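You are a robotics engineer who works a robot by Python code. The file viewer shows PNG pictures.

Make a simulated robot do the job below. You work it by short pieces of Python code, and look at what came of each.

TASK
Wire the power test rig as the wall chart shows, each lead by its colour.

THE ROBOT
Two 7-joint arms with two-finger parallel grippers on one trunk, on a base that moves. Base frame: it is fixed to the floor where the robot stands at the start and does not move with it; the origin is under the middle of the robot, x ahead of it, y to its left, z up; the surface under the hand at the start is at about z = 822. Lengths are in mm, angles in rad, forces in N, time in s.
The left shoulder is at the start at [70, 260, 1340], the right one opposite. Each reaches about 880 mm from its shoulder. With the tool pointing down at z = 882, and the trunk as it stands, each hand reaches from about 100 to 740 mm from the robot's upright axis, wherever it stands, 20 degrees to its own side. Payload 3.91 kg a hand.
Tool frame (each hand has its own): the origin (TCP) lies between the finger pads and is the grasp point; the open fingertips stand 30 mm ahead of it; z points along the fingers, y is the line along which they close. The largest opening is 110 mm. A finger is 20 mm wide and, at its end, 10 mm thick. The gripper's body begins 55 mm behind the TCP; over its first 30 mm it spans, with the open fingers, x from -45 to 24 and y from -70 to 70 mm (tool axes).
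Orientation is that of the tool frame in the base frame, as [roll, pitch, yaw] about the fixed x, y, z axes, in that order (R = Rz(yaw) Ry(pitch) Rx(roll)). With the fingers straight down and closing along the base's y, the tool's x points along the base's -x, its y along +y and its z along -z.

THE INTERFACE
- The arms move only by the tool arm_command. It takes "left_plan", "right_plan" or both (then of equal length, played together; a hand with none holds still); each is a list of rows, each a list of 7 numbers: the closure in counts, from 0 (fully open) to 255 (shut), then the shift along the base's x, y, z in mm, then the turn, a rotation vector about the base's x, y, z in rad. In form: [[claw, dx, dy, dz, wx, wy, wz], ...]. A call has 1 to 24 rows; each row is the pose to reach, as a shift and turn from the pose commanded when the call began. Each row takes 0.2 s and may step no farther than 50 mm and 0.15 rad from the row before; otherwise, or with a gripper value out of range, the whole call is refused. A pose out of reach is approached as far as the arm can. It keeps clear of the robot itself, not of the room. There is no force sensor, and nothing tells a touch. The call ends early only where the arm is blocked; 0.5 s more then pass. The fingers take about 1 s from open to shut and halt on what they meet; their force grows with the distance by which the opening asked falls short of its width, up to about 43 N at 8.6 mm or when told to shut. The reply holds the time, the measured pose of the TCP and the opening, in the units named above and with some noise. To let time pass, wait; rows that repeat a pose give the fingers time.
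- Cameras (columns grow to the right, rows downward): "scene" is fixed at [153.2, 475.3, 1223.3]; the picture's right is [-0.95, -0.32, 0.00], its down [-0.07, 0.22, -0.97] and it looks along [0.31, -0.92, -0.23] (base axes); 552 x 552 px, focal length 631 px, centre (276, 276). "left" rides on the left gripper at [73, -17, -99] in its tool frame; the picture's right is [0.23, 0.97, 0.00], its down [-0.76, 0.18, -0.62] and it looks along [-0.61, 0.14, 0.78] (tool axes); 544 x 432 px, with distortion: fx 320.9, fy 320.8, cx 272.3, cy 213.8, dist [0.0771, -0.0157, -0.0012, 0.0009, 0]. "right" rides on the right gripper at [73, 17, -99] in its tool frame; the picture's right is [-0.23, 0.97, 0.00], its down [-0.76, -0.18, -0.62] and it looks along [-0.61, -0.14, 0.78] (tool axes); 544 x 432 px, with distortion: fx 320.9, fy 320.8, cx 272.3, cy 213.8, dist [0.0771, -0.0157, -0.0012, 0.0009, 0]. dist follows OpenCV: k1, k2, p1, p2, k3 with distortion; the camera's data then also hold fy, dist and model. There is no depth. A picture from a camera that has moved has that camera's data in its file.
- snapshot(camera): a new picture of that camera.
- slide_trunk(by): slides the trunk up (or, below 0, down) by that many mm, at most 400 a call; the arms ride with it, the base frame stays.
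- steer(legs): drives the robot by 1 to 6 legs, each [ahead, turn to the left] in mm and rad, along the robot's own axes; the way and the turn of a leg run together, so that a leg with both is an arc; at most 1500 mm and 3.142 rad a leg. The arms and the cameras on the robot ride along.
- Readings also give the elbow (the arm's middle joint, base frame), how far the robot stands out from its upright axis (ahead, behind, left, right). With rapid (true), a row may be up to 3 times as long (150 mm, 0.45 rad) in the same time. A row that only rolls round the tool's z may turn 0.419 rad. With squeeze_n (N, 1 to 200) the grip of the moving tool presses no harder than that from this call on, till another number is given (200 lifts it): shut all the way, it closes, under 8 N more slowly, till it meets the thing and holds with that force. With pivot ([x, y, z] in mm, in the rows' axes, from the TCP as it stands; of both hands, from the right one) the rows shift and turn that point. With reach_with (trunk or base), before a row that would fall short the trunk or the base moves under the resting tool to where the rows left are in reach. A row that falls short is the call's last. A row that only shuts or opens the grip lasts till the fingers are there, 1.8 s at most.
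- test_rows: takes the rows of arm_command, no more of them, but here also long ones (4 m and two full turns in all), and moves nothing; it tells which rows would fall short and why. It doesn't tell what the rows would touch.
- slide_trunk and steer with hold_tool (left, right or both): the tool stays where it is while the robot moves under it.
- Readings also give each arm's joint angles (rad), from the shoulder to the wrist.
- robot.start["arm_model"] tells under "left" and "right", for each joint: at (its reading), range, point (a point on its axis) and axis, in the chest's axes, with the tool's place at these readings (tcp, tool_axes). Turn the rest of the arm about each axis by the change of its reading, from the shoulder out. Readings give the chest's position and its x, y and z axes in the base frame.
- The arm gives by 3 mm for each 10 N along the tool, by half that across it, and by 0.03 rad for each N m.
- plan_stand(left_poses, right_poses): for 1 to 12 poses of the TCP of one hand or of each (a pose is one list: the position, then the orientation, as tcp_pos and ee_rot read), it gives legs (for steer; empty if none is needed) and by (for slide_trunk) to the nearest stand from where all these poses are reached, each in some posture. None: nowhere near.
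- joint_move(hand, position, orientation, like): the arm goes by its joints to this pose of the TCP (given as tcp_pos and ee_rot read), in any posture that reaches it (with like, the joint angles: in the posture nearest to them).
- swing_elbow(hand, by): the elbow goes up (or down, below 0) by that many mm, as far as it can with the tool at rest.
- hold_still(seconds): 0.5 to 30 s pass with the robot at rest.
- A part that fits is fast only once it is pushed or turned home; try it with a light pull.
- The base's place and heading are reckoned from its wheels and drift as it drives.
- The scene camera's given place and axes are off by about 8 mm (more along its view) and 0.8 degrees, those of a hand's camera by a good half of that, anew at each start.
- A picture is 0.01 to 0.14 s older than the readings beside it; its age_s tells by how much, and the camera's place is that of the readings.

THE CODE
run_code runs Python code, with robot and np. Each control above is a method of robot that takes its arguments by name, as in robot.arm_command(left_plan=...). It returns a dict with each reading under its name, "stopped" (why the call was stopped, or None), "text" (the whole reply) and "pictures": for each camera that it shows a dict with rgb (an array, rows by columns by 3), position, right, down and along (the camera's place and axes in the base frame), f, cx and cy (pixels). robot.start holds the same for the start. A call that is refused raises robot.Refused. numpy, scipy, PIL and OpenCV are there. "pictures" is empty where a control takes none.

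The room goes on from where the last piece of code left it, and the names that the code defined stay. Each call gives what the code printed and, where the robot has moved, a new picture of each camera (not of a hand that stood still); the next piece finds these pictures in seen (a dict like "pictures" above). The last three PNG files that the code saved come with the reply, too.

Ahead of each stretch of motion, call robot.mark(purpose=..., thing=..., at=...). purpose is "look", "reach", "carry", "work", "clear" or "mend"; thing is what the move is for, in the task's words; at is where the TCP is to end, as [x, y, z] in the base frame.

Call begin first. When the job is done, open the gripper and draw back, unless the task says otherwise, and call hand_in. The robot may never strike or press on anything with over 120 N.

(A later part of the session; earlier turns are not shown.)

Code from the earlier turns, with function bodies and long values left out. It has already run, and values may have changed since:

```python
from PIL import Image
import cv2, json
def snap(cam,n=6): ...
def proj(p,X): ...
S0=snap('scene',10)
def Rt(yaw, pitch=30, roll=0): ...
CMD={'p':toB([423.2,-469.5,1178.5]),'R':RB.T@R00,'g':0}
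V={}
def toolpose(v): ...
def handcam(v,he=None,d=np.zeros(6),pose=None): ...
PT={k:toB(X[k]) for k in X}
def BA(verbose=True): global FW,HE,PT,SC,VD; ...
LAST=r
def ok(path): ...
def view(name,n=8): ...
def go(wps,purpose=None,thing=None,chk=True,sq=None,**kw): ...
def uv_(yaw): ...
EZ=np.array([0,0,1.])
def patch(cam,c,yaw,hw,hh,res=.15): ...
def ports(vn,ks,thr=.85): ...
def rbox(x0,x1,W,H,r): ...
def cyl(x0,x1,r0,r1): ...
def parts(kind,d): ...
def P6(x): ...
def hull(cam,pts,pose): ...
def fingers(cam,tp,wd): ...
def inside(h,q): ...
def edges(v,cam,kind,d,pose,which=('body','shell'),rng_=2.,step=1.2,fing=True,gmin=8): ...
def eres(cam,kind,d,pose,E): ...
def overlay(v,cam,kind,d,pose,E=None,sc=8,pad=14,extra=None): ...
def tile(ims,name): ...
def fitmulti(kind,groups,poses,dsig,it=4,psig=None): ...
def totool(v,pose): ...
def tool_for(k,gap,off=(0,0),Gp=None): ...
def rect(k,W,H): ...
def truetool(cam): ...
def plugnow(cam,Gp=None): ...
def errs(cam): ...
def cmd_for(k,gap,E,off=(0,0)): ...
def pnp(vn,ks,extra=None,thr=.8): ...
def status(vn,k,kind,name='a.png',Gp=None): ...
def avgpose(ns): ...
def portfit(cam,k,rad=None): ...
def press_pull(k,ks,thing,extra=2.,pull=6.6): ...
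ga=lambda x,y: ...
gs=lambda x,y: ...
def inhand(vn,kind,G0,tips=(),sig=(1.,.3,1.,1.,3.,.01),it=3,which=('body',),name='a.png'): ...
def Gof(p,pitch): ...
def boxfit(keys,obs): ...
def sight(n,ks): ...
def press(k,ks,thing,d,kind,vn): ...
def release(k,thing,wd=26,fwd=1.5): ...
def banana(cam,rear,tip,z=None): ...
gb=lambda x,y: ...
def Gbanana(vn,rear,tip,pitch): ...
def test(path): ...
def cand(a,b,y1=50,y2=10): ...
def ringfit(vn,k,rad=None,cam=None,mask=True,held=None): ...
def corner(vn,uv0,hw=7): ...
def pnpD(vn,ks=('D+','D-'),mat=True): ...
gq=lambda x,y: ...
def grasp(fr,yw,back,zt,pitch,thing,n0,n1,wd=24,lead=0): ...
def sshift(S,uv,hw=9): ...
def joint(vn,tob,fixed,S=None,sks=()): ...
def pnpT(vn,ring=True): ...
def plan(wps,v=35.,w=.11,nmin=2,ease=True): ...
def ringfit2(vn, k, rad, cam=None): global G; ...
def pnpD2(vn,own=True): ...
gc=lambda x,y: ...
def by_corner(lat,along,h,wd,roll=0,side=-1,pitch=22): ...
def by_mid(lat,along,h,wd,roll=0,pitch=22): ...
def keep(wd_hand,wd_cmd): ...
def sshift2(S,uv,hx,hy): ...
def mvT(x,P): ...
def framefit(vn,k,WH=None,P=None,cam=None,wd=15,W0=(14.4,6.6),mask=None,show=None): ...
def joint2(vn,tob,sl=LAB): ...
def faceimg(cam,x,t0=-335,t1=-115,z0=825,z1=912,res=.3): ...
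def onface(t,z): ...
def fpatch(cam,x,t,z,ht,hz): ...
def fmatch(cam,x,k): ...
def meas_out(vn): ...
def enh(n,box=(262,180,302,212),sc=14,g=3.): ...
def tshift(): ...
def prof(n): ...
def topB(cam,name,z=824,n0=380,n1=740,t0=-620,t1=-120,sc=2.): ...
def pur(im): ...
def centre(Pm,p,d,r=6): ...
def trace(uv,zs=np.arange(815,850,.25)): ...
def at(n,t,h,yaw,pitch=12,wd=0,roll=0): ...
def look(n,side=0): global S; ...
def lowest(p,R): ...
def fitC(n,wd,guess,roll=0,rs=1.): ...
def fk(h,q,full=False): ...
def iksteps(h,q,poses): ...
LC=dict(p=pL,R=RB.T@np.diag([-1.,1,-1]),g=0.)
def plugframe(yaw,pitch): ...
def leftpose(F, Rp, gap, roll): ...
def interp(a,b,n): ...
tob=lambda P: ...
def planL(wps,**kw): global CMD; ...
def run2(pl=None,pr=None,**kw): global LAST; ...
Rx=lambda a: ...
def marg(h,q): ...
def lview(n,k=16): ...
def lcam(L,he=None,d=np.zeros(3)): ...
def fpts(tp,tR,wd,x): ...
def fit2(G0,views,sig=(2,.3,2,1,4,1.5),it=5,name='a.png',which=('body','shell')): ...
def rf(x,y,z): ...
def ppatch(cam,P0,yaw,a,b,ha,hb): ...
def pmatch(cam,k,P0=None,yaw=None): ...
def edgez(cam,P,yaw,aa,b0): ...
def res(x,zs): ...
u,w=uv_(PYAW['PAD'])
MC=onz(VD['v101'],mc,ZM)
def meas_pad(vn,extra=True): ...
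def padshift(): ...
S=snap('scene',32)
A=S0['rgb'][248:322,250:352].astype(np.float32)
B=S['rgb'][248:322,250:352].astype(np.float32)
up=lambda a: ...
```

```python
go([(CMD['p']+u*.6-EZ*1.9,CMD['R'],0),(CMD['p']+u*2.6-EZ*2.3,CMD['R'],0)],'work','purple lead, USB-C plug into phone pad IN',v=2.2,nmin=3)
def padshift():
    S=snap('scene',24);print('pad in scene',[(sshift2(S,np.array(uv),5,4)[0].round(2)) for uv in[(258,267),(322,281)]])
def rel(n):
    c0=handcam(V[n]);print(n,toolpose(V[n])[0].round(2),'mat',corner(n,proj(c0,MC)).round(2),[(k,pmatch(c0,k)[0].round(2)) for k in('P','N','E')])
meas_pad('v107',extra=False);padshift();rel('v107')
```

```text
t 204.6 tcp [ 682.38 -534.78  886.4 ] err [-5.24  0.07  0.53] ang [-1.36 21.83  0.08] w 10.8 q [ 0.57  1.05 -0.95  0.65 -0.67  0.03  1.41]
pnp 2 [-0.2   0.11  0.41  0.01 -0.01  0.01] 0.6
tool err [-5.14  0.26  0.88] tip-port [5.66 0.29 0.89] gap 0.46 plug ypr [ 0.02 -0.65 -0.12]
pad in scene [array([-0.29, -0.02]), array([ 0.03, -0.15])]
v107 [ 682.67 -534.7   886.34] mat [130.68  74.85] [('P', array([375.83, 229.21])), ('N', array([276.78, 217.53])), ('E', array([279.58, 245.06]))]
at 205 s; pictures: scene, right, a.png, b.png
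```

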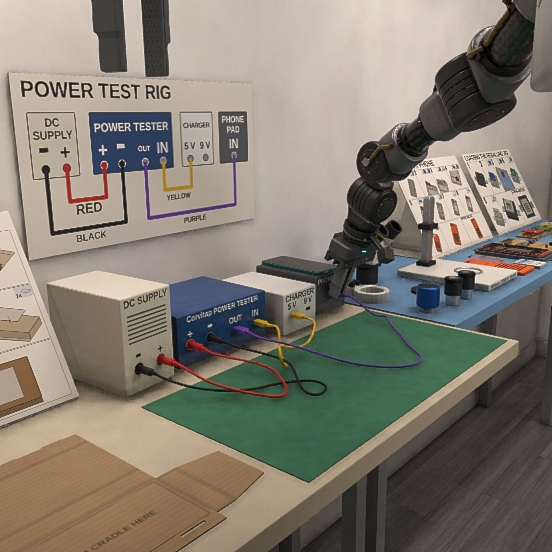

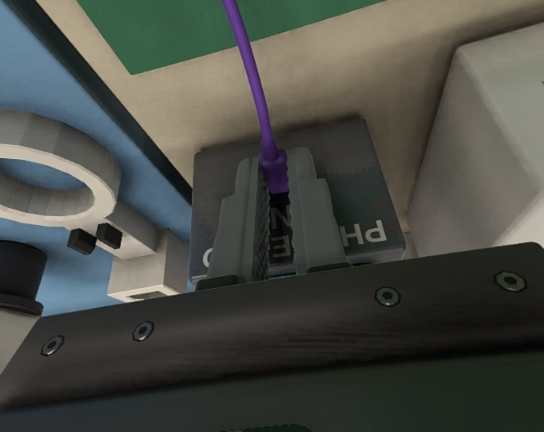

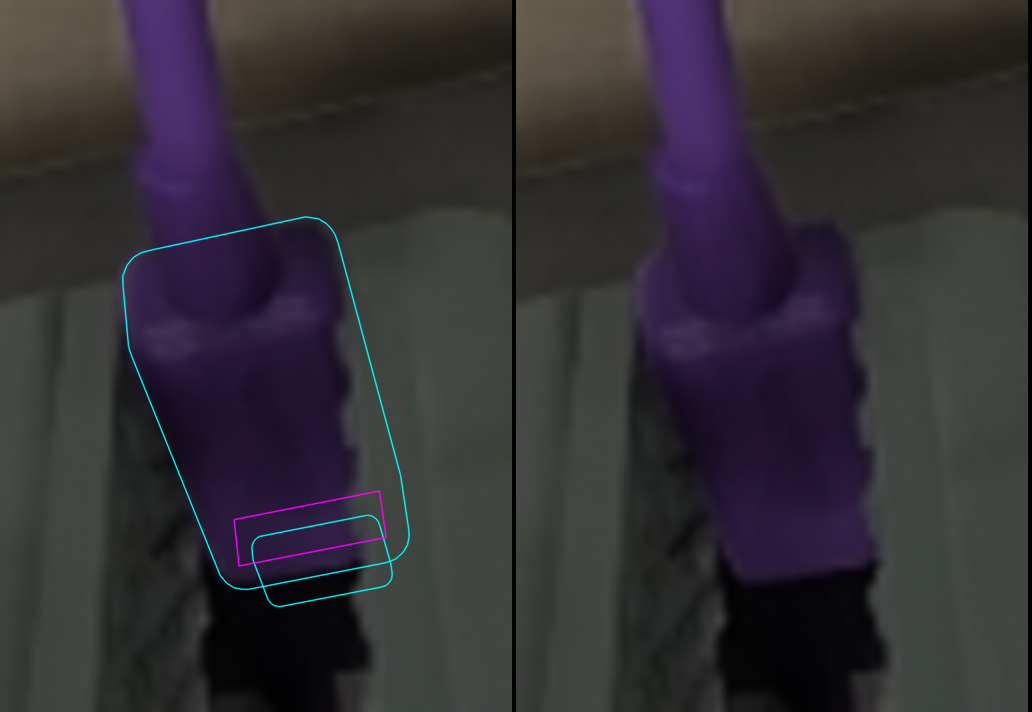

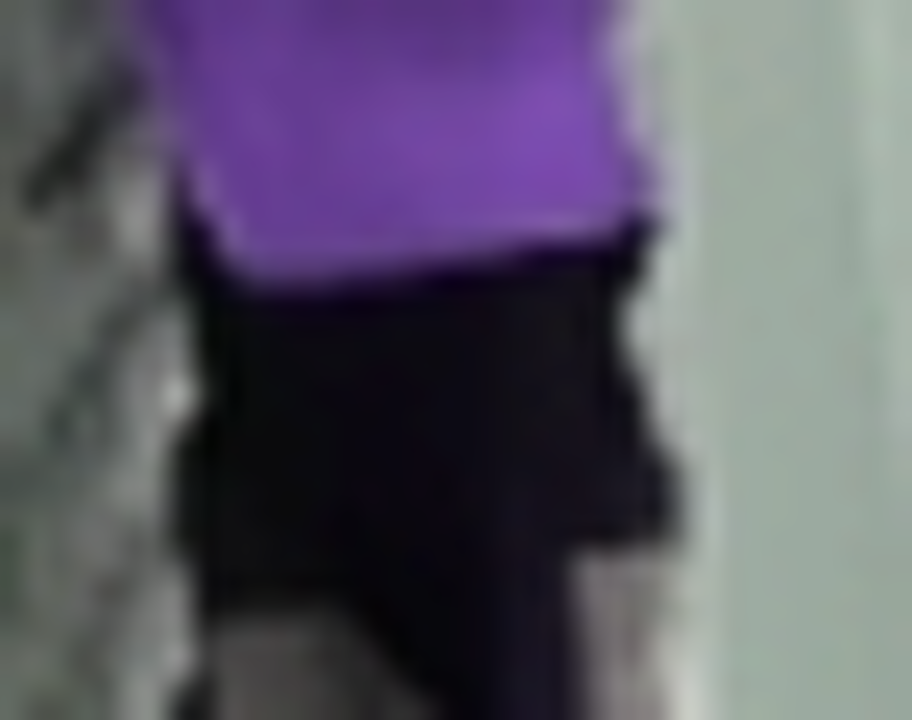

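```python
go([(CMD['p']+u*2.0-EZ*.3,CMD['R'],0)],'work','purple lead, USB-C plug into phone pad IN',v=2,nmin=1)
meas_pad('v108',extra=False);padshift();rel('v108')
```

```text
t 205.3 tcp [ 682.6 -534.8  886.6] err [-7.01  0.1   1.03] ang [-1.38 21.54  0.19] w 10.8 q [ 0.58  1.04 -0.95  0.63 -0.68  0.04  1.4 ]
pnp 2 [-0.44 -0.03  0.09 -0.   -0.    0.01] 0.8
tool err [-6.82  0.31  1.15] tip-port [5.81 0.35 0.67] gap 0.3 plug ypr [ 0.01 -0.99 -0.01]
pad in scene [array([-0.33, -0.03]), array([ 0.14, -0.23])]
v108 [ 683.23 -534.55  886.62] mat [129.48  74.81] [('P', array([375.92, 229.1 ])), ('N', array([276.78, 217.34])), ('E', array([279.65, 244.99]))]
at 205 s; pictures: scene, a.png, b.png
```

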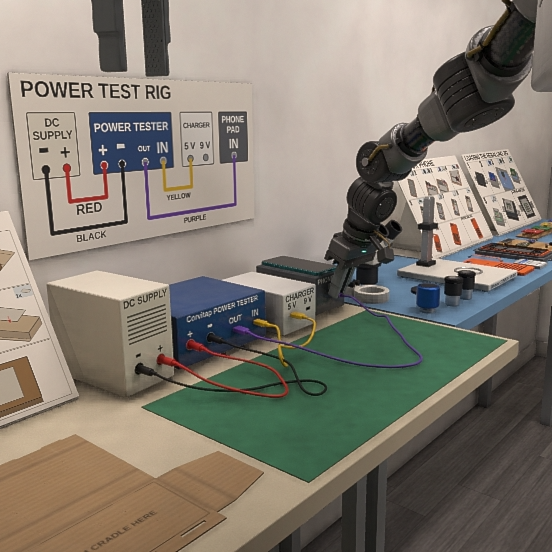

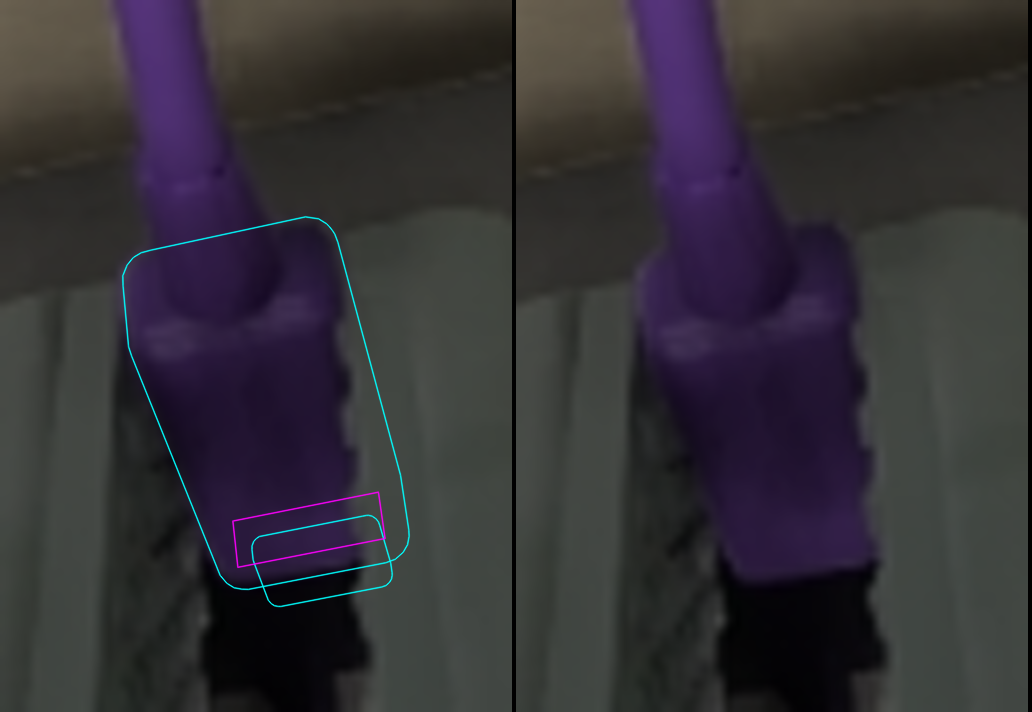

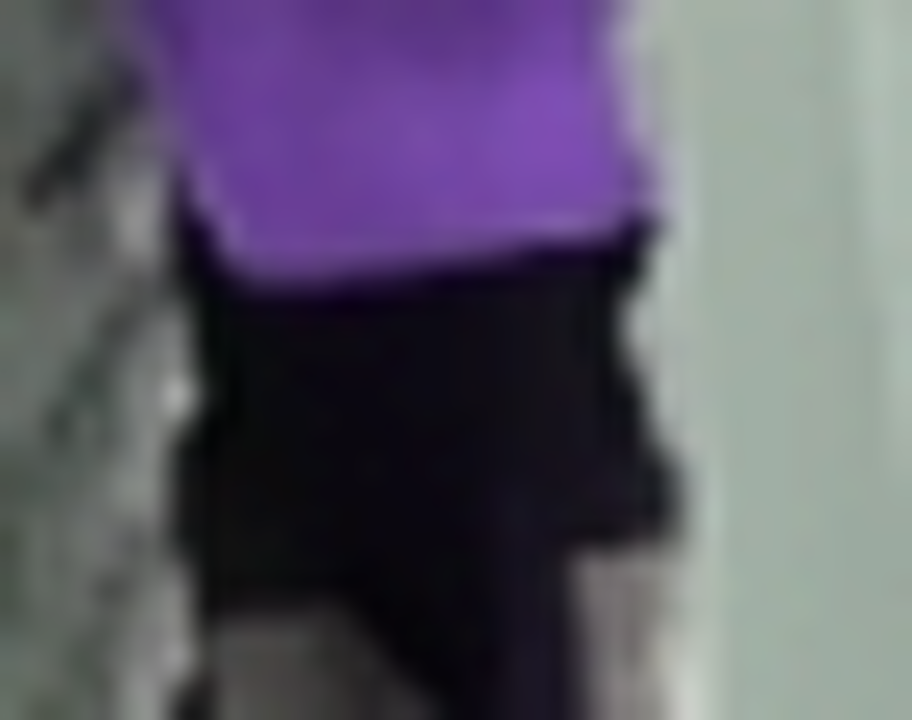

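```python
go([(CMD['p']-u*8.4+EZ*1.3,CMD['R'],0)],'work','purple lead, USB-C plug: light pull',v=4,nmin=3)
meas_pad('v109',extra=False);padshift();rel('v109')
Image.fromarray(np.vstack([np.hstack([enh(n,box=(258,180,302,236),sc=7,g=2.5) for n in row]) for row in[['v19','v20','v105b','v109']]])).save('c.png')
```

```text
t 206.1 tcp [ 682.35 -535.    886.3 ] err [ 1.14 -0.31 -0.57] ang [-1.48 22.17  0.08] w 10.8 q [ 0.54  1.07 -0.93  0.7  -0.66  0.01  1.42]
pnp 2 [-0.59  0.21 -0.09  0.   -0.    0.01] 1.1
tool err [ 1.49  0.18 -0.32] tip-port [6.   0.3  0.82] gap 0.12 plug ypr [-0.07 -0.41 -0.16]
pad in scene [array([-0.34, -0.04]), array([ 0.11, -0.24])]
v109 [ 683.29 -534.72  886.64] mat [129.67  74.69] [('P', array([375.8 , 229.19])), ('N', array([276.82, 217.63])), ('E', array([279.63, 245.14]))]
at 206 s; pictures: scene, a.png, b.png, c.png
```

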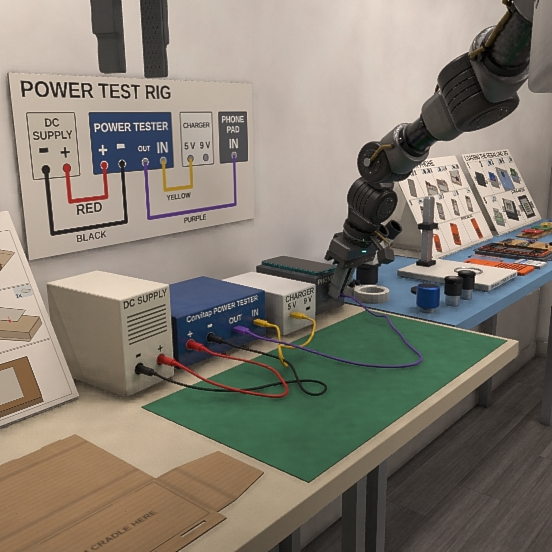

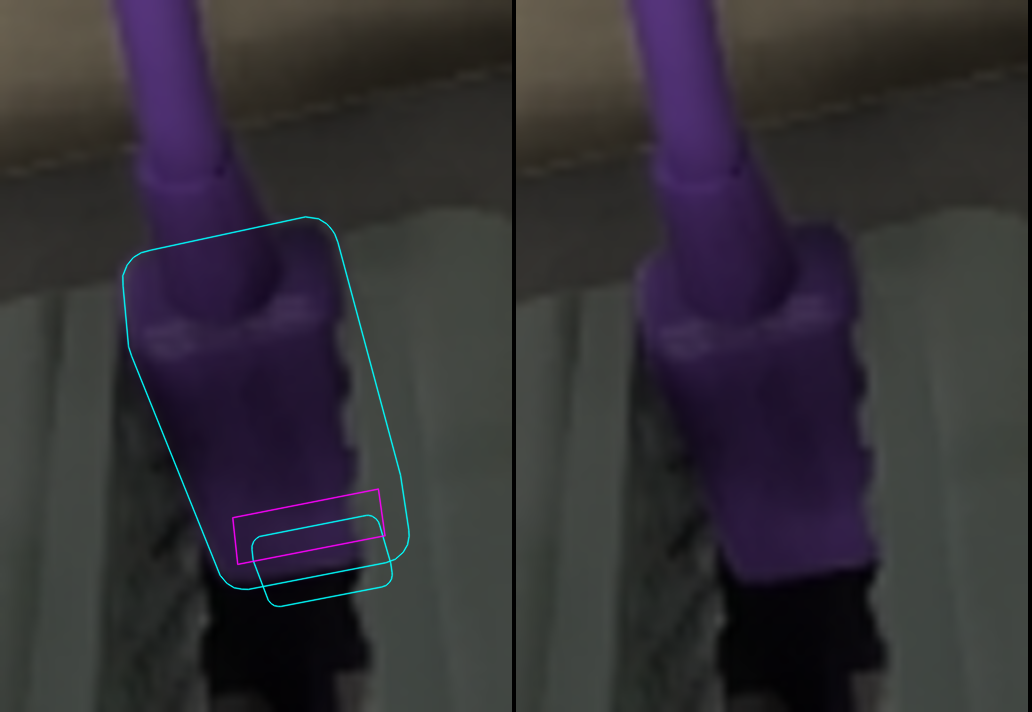

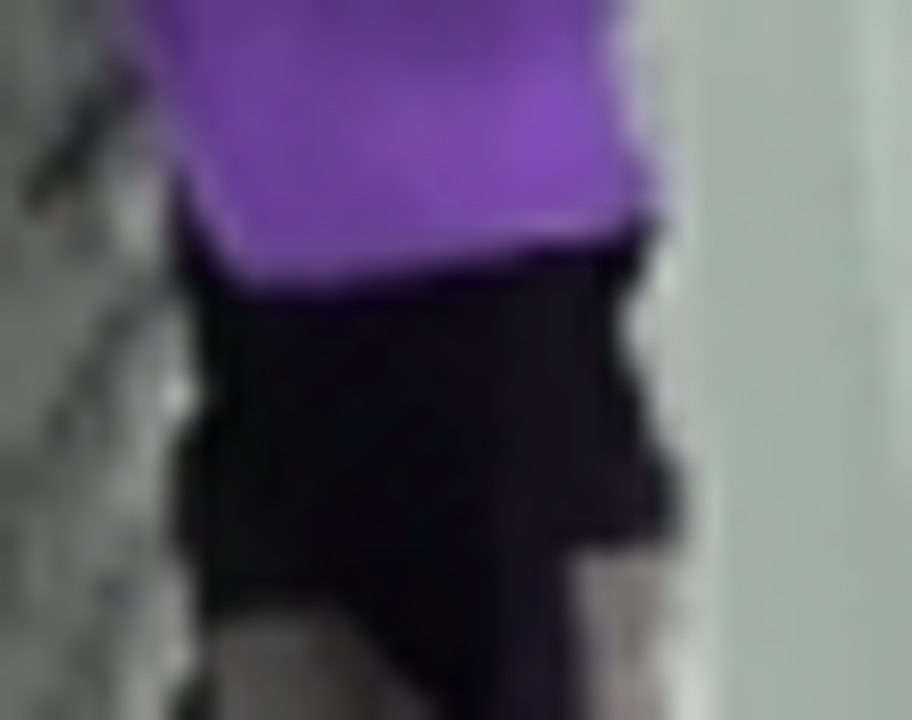

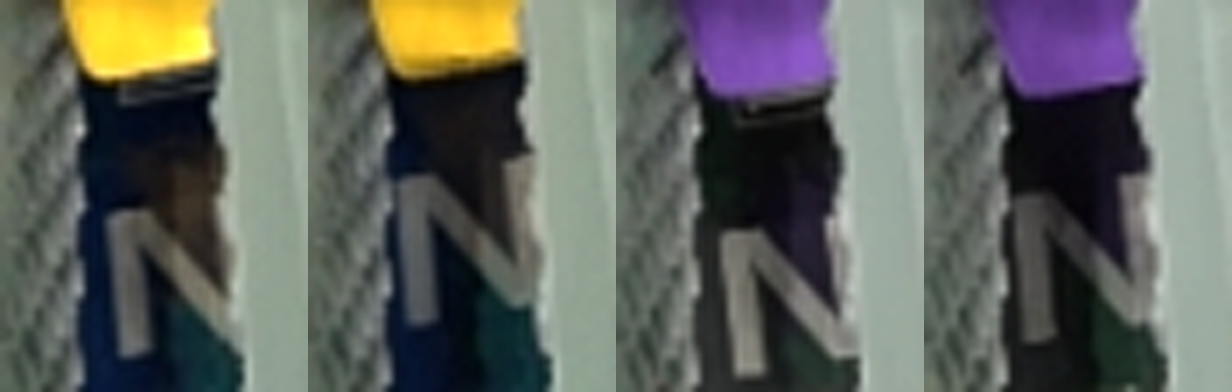

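```python
import inspect
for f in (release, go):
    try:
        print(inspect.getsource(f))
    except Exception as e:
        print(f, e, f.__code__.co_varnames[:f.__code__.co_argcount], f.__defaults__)
print(CMD)
print(LC)
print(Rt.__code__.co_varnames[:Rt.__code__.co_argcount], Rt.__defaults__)
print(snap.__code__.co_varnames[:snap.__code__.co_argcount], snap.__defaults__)
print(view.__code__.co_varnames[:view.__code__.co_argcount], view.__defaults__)
from PIL import Image
for c in ('scene','right'):
    r=robot.snapshot(camera=c)
    Image.fromarray(r['pictures'][c]['rgb']).resize((r['pictures'][c]['rgb'].shape[1]*2,r['pictures'][c]['rgb'].shape[0]*2),Image.LANCZOS).save(f'pre_{c}.png')
print(r['text'])
```

```text
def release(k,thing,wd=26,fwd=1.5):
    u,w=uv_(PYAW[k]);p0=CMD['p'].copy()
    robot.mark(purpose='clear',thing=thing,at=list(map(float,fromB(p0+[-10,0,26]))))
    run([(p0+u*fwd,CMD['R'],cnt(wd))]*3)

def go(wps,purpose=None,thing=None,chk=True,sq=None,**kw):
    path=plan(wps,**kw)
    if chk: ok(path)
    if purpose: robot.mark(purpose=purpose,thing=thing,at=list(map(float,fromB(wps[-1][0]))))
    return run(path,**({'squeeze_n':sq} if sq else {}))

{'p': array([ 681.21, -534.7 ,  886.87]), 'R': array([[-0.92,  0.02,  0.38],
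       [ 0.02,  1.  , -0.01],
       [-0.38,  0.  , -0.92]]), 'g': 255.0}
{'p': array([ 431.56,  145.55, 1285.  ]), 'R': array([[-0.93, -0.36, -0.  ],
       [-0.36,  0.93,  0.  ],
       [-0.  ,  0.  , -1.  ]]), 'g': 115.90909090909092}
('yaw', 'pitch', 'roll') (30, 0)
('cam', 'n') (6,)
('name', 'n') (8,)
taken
at 206 s; pictures: pre_scene.png, pre_right.png
```

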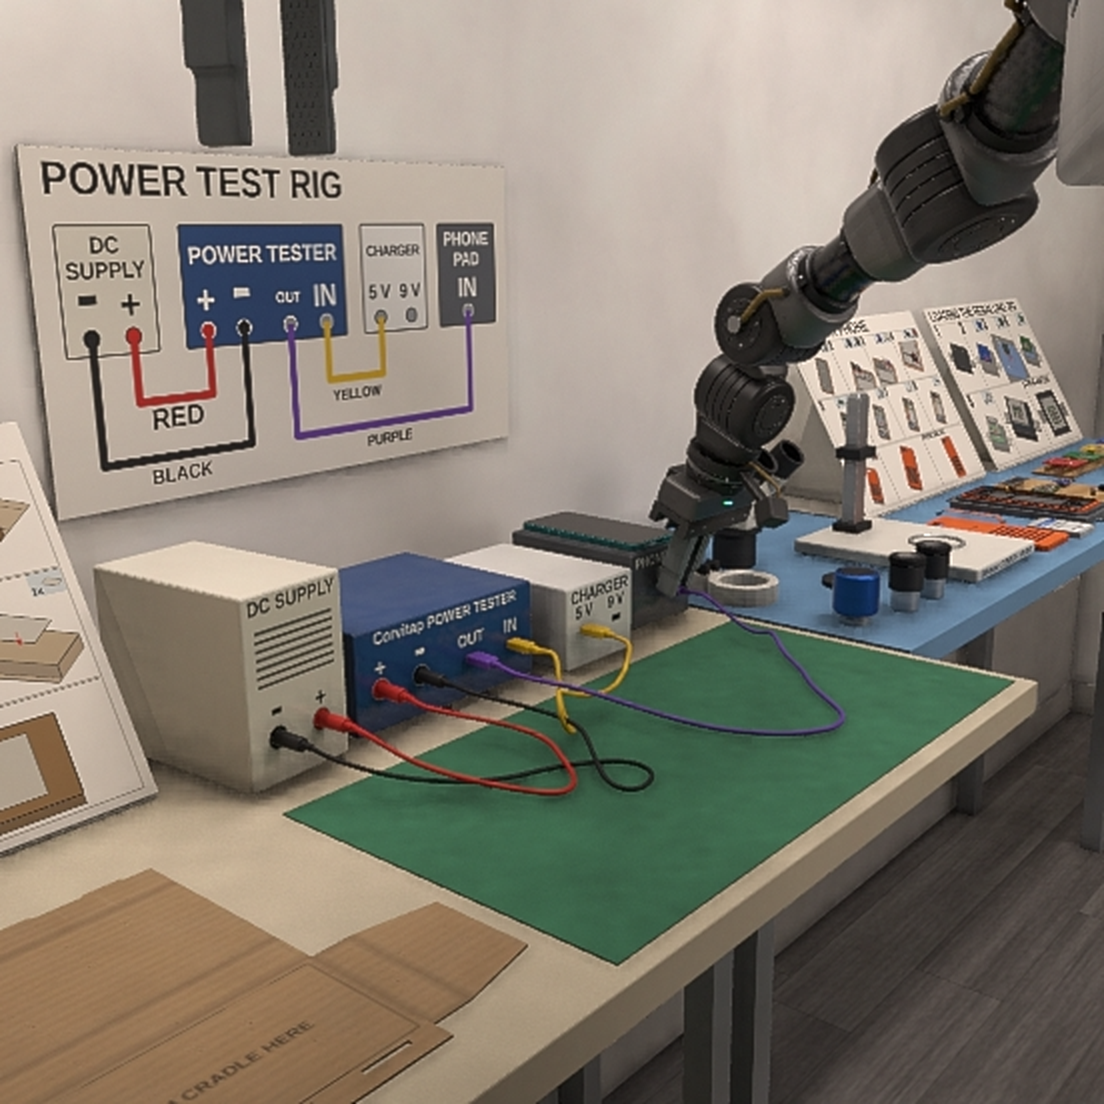

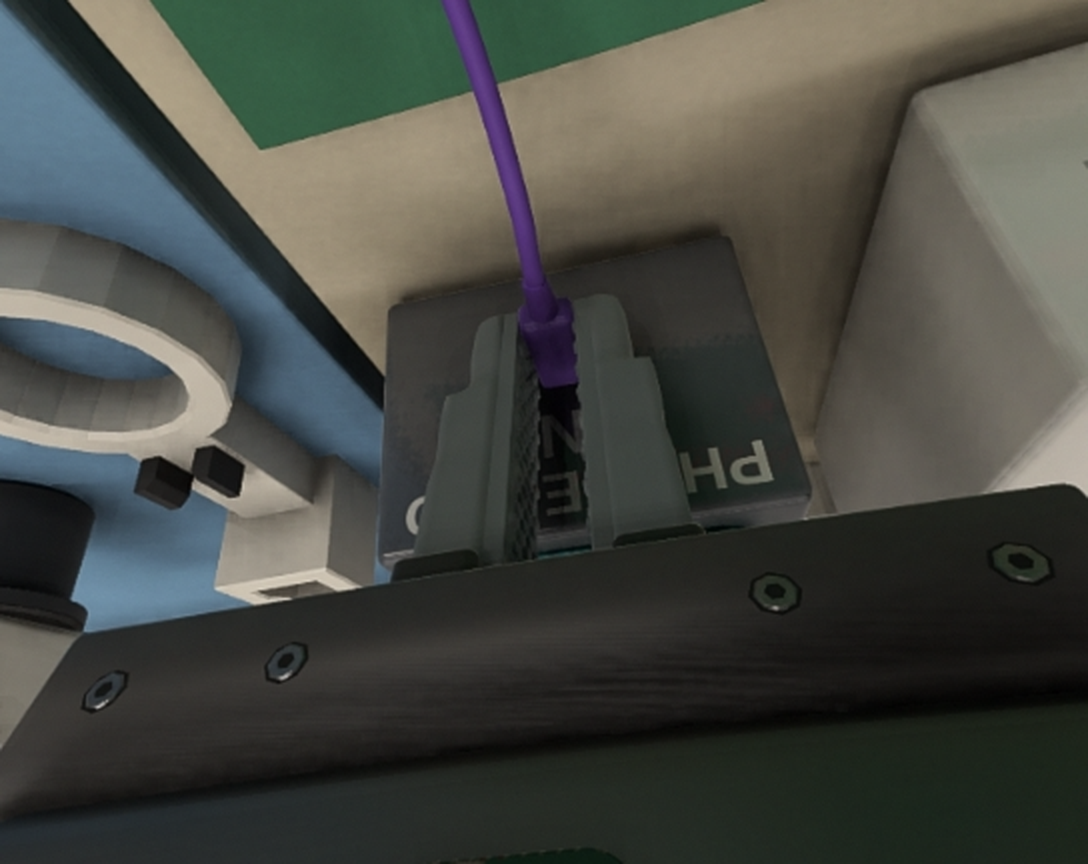

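```python
r=release(k='PAD',thing='purple lead, USB-C plug',wd=24,fwd=1.0)
print(CMD['p'])
print(LAST['text'] if isinstance(LAST,dict) and 'text' in LAST else type(LAST))
```

```text
t 208.2 tcp [ 681.73 -534.5   886.7 ] err [-0.48  0.22 -0.17] ang [-1.47 22.58  0.51] w 24.3 q [ 0.54  1.06 -0.93  0.69 -0.65  0.02  1.42]
[ 682.21 -534.72  886.87]
t: 208.2
left_tcp_pos: [454.7, -21.8, 1284.7]
left_ee_rot: [3.14, -0.002, -3.137]
left_gripper_width: 60.0
left_joint angles: [2.407, -0.192, -2.299, 1.78, -0.531, 0.644, -2.7]
left_elbow: [331.3, 164.6, 1680.2]
right_tcp_pos: [442.9, -744.5, 886.7]
right_ee_rot: [3.132, 0.394, 2.743]
right_gripper_width: 24.3
right_joint angles: [0.539, 1.063, -0.925, 0.688, -0.653, 0.024, 1.421]
right_elbow: [194.0, -578.8, 1255.7]
right joints allow a turn about the tool's z of: [5.76, -5.411]
trunk travel left (down, up): [-930.0, 10.0]
robot x, y, heading: [2.2, 3.1, 0.001]
stands out: [507.0, 284.0, 326.0, 797.0]
chest position: [0.8, 0.3, 1420.6]
chest axes: [[1.0, 0.0, -0.0003], [0.0, 1.0, 0.0004], [0.0003, -0.0004, 1.0]]
at 208 s; pictures: scene, right
```

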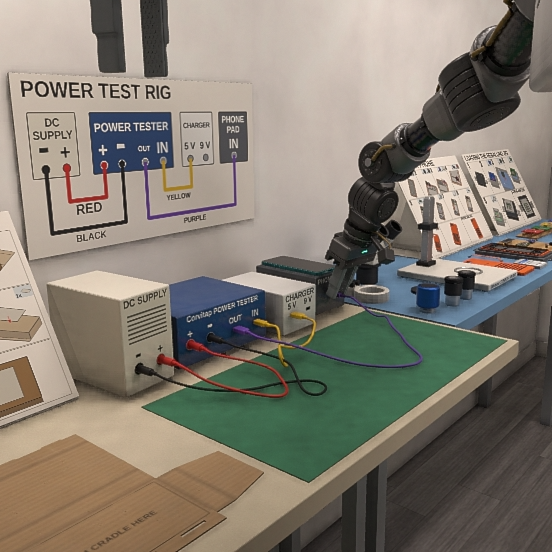

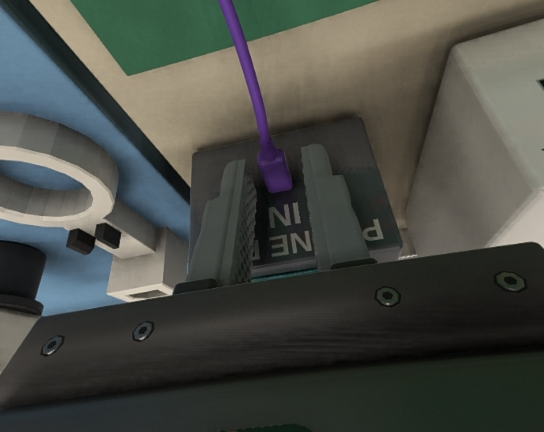

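```python
r=go([(CMD['p']+np.array([-12,0,32.]),CMD['R'],24),(np.array([590,-470,1010.]),Rt(15,22),50)],'clear','purple lead, USB-C plug')
for c in ('scene','right'):
    ims=[robot.snapshot(camera=c)['pictures'][c]['rgb'].astype(float) for _ in range(6)]
    a=np.mean(ims,0).astype(np.uint8)
    if c=='scene':
        Image.fromarray(a).crop((110,240,450,430)).resize((1360,760),Image.LANCZOS).save('fin_scene.png')
    else:
        Image.fromarray(a).resize((1360,1080),Image.LANCZOS).rotate(180).save('fin_right.png')
```

```text
t 209.8 tcp [ 588.1  -468.76 1010.7 ] err [-1.9   1.24  0.7 ] ang [14.79 21.89  0.08] w 50.3 q [ 0.18  1.57 -0.83  1.66 -0.54 -0.12  1.72]
at 210 s; pictures: scene, right, fin_scene.png, fin_right.png
```

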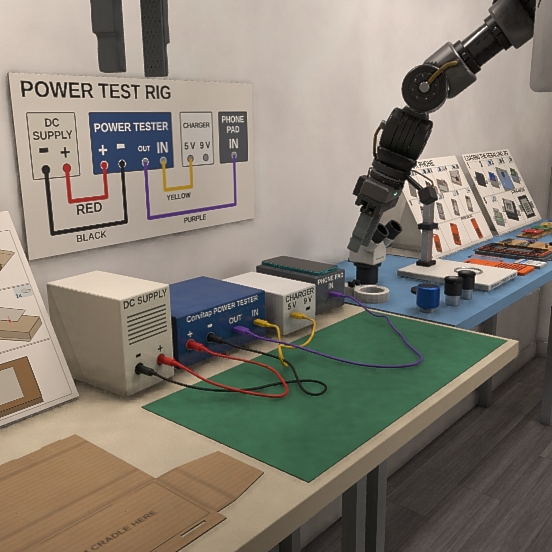

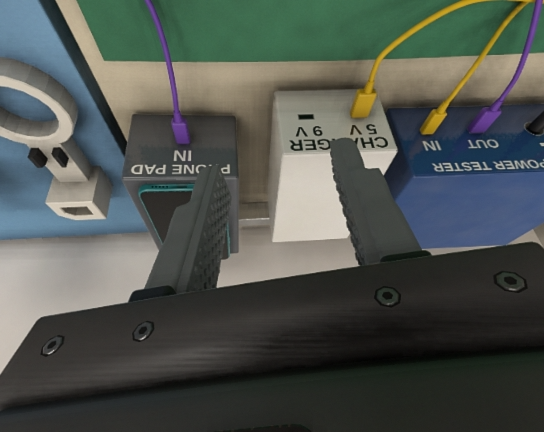

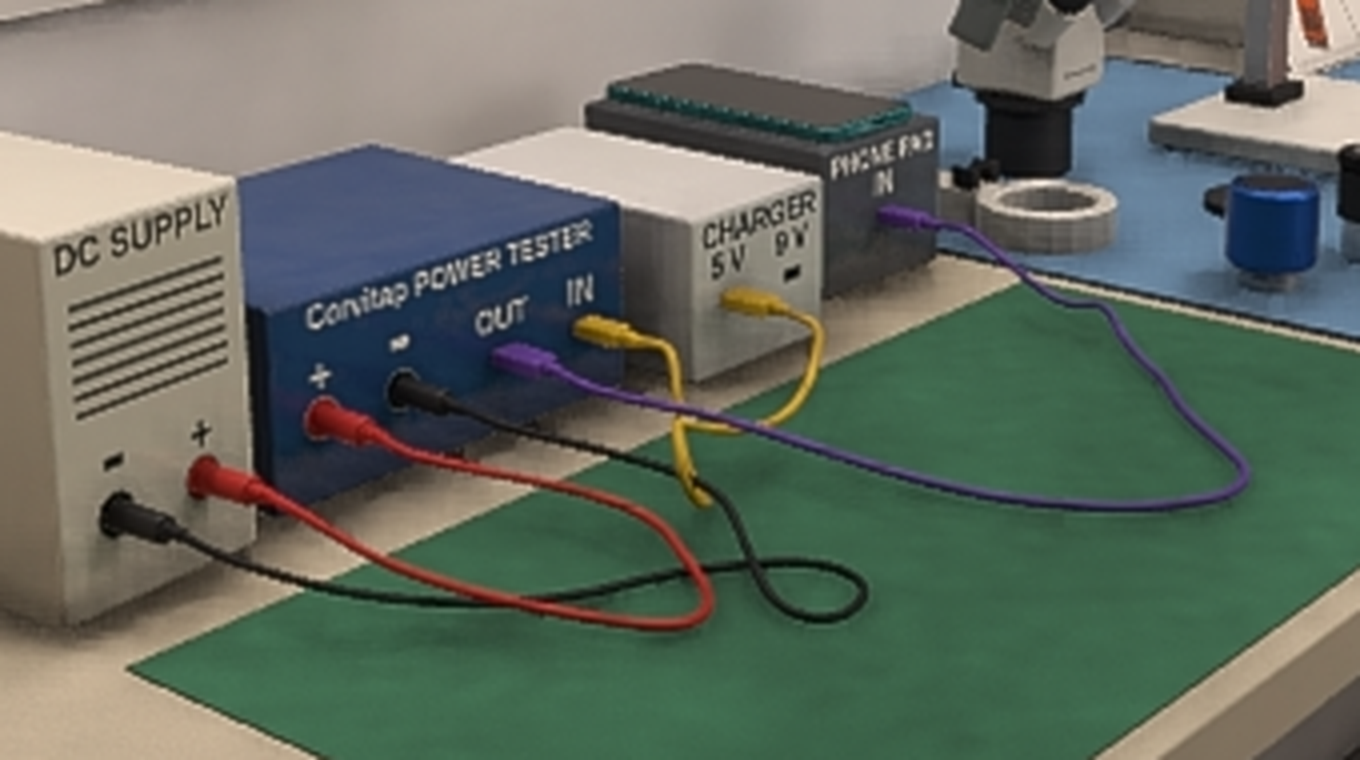

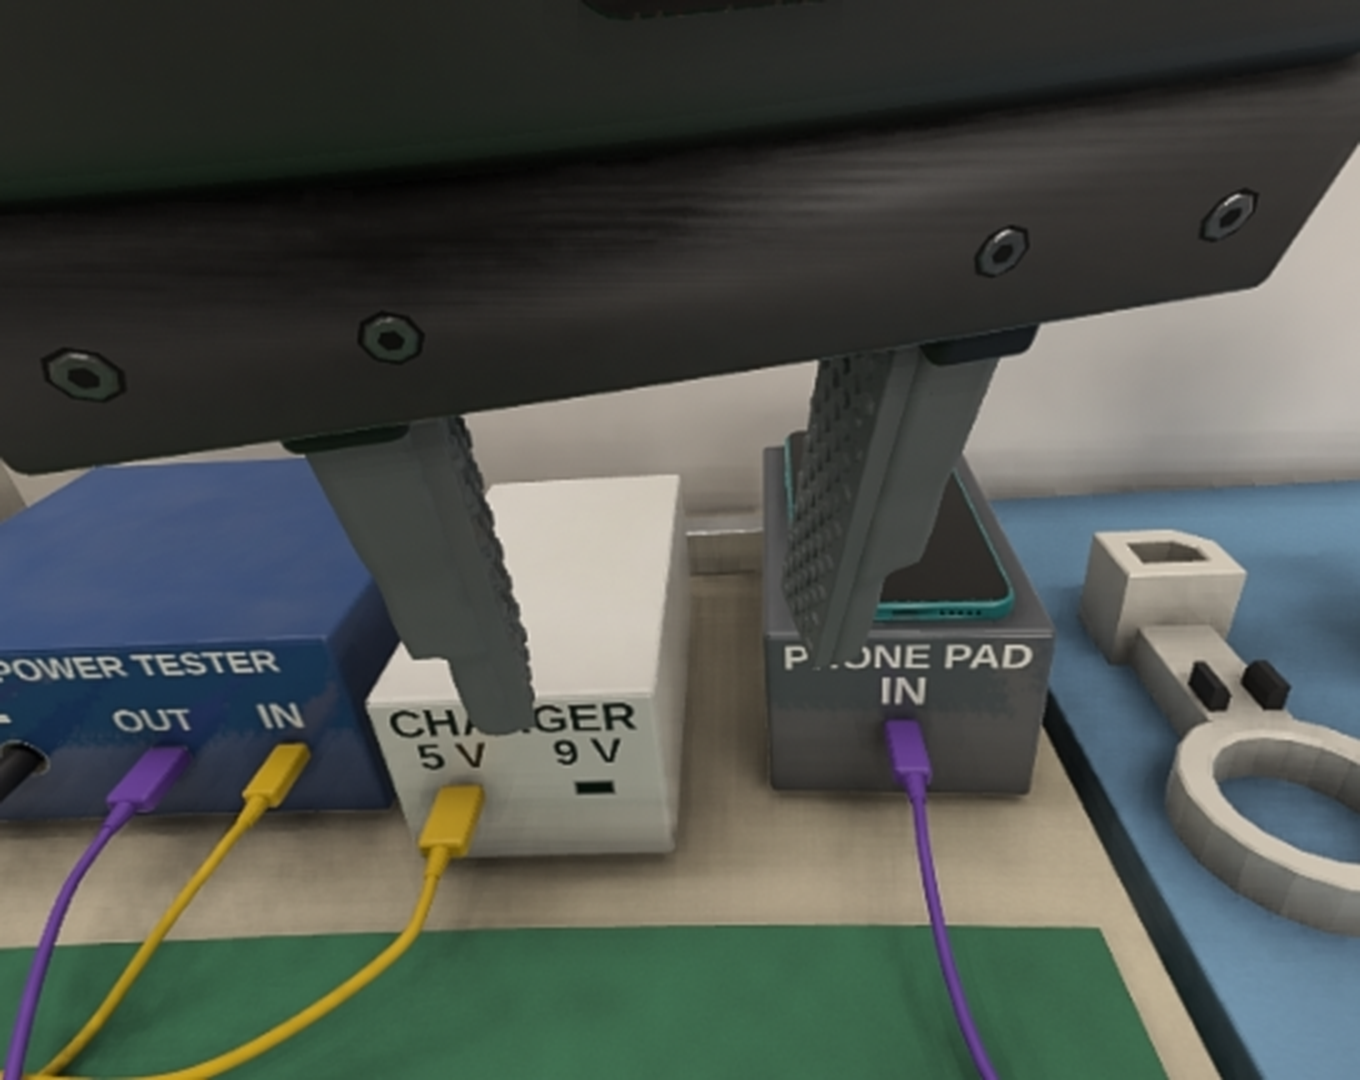

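```python
a0=robot.start['pictures']['scene']['rgb']
a1=np.mean([robot.snapshot(camera='scene')['pictures']['scene']['rgb'].astype(float) for _ in range(4)],0).astype(np.uint8)
box=(0,150,552,500)
W=Image.new('RGB',(1104,1400))
W.paste(Image.fromarray(a0).crop(box).resize((1104,700),Image.LANCZOS),(0,0))
W.paste(Image.fromarray(a1).crop(box).resize((1104,700),Image.LANCZOS),(0,700))
W.save('cmp.png')
d=np.abs(a0.astype(float)-a1.astype(float)).max(2)
Image.fromarray(np.clip(d*4,0,255).astype(np.uint8)).resize((1104,1104)).save('diff.png')
l=robot.snapshot(camera='left')['pictures']['left']['rgb']
Image.fromarray(l).resize((1360,1080),Image.LANCZOS).rotate(180).save('fin_left.png')
```

```text
at 210 s; pictures: cmp.png, diff.png, fin_left.png
```

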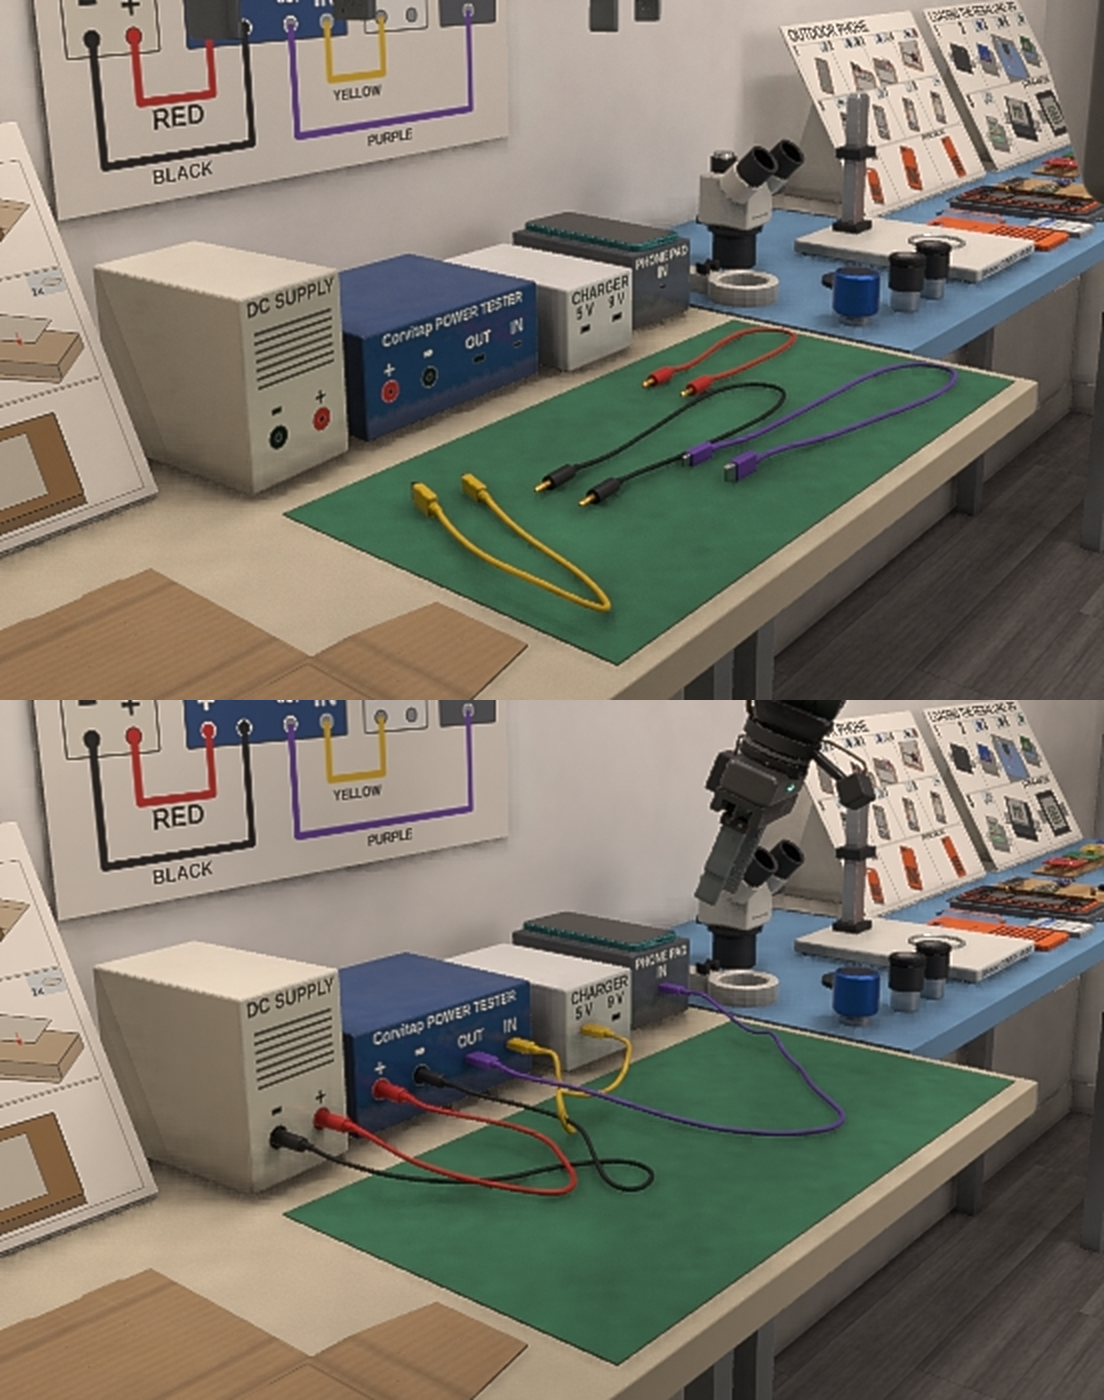

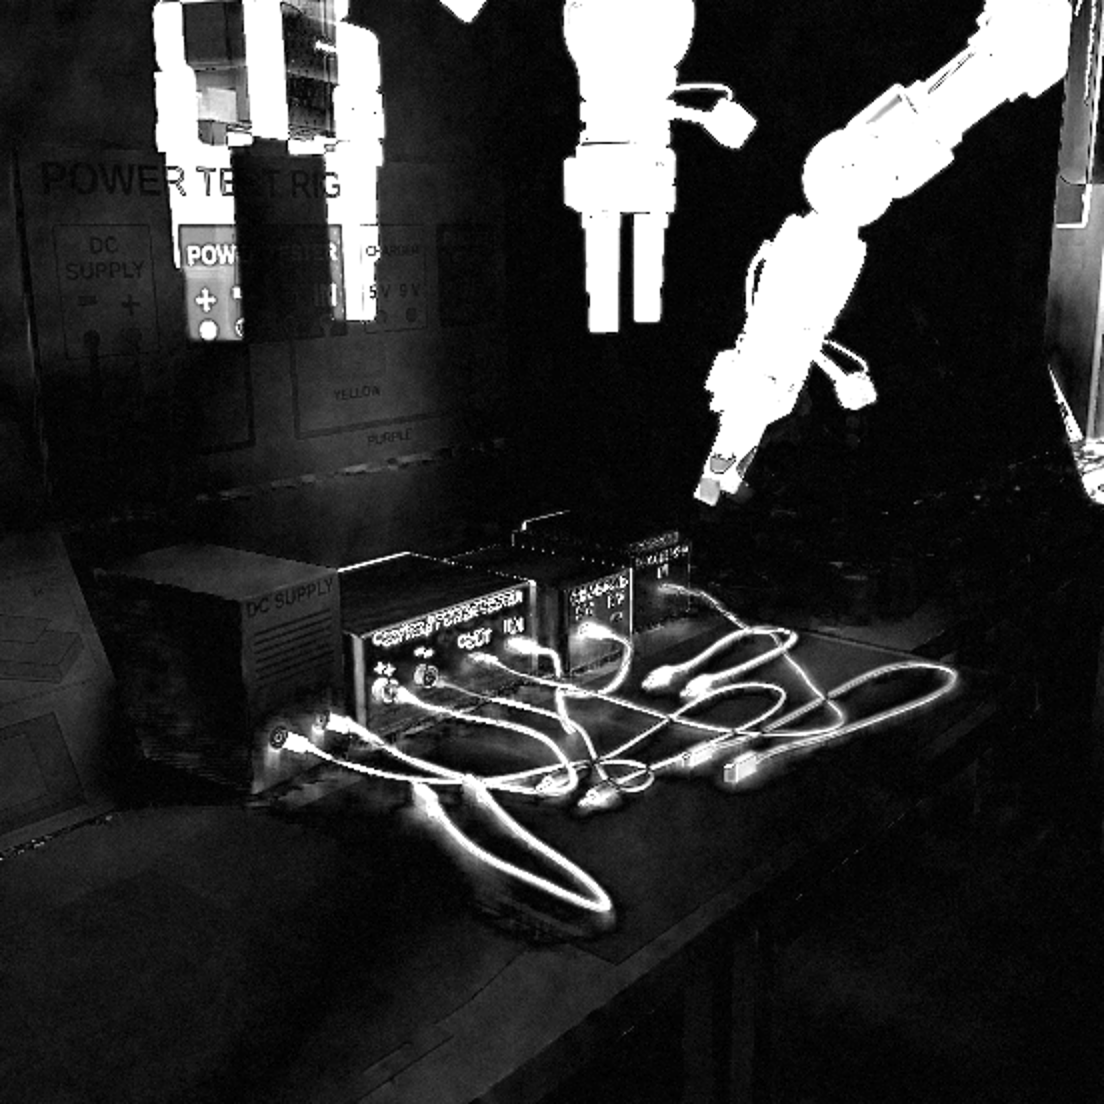

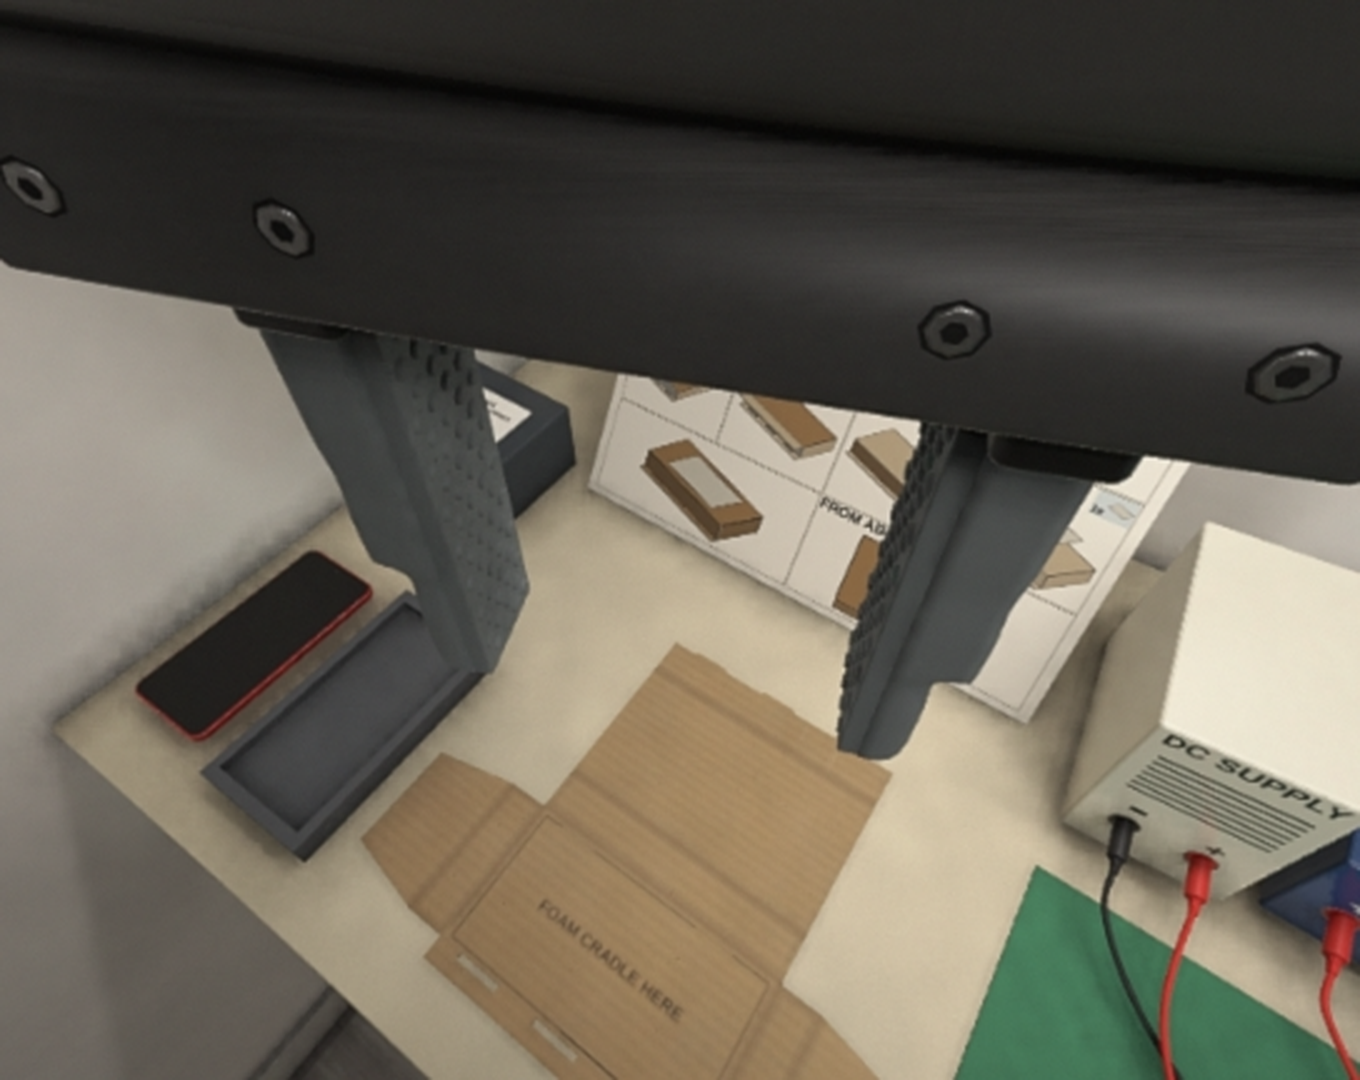

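Request:
hand_in()

```text
Handed in.
```

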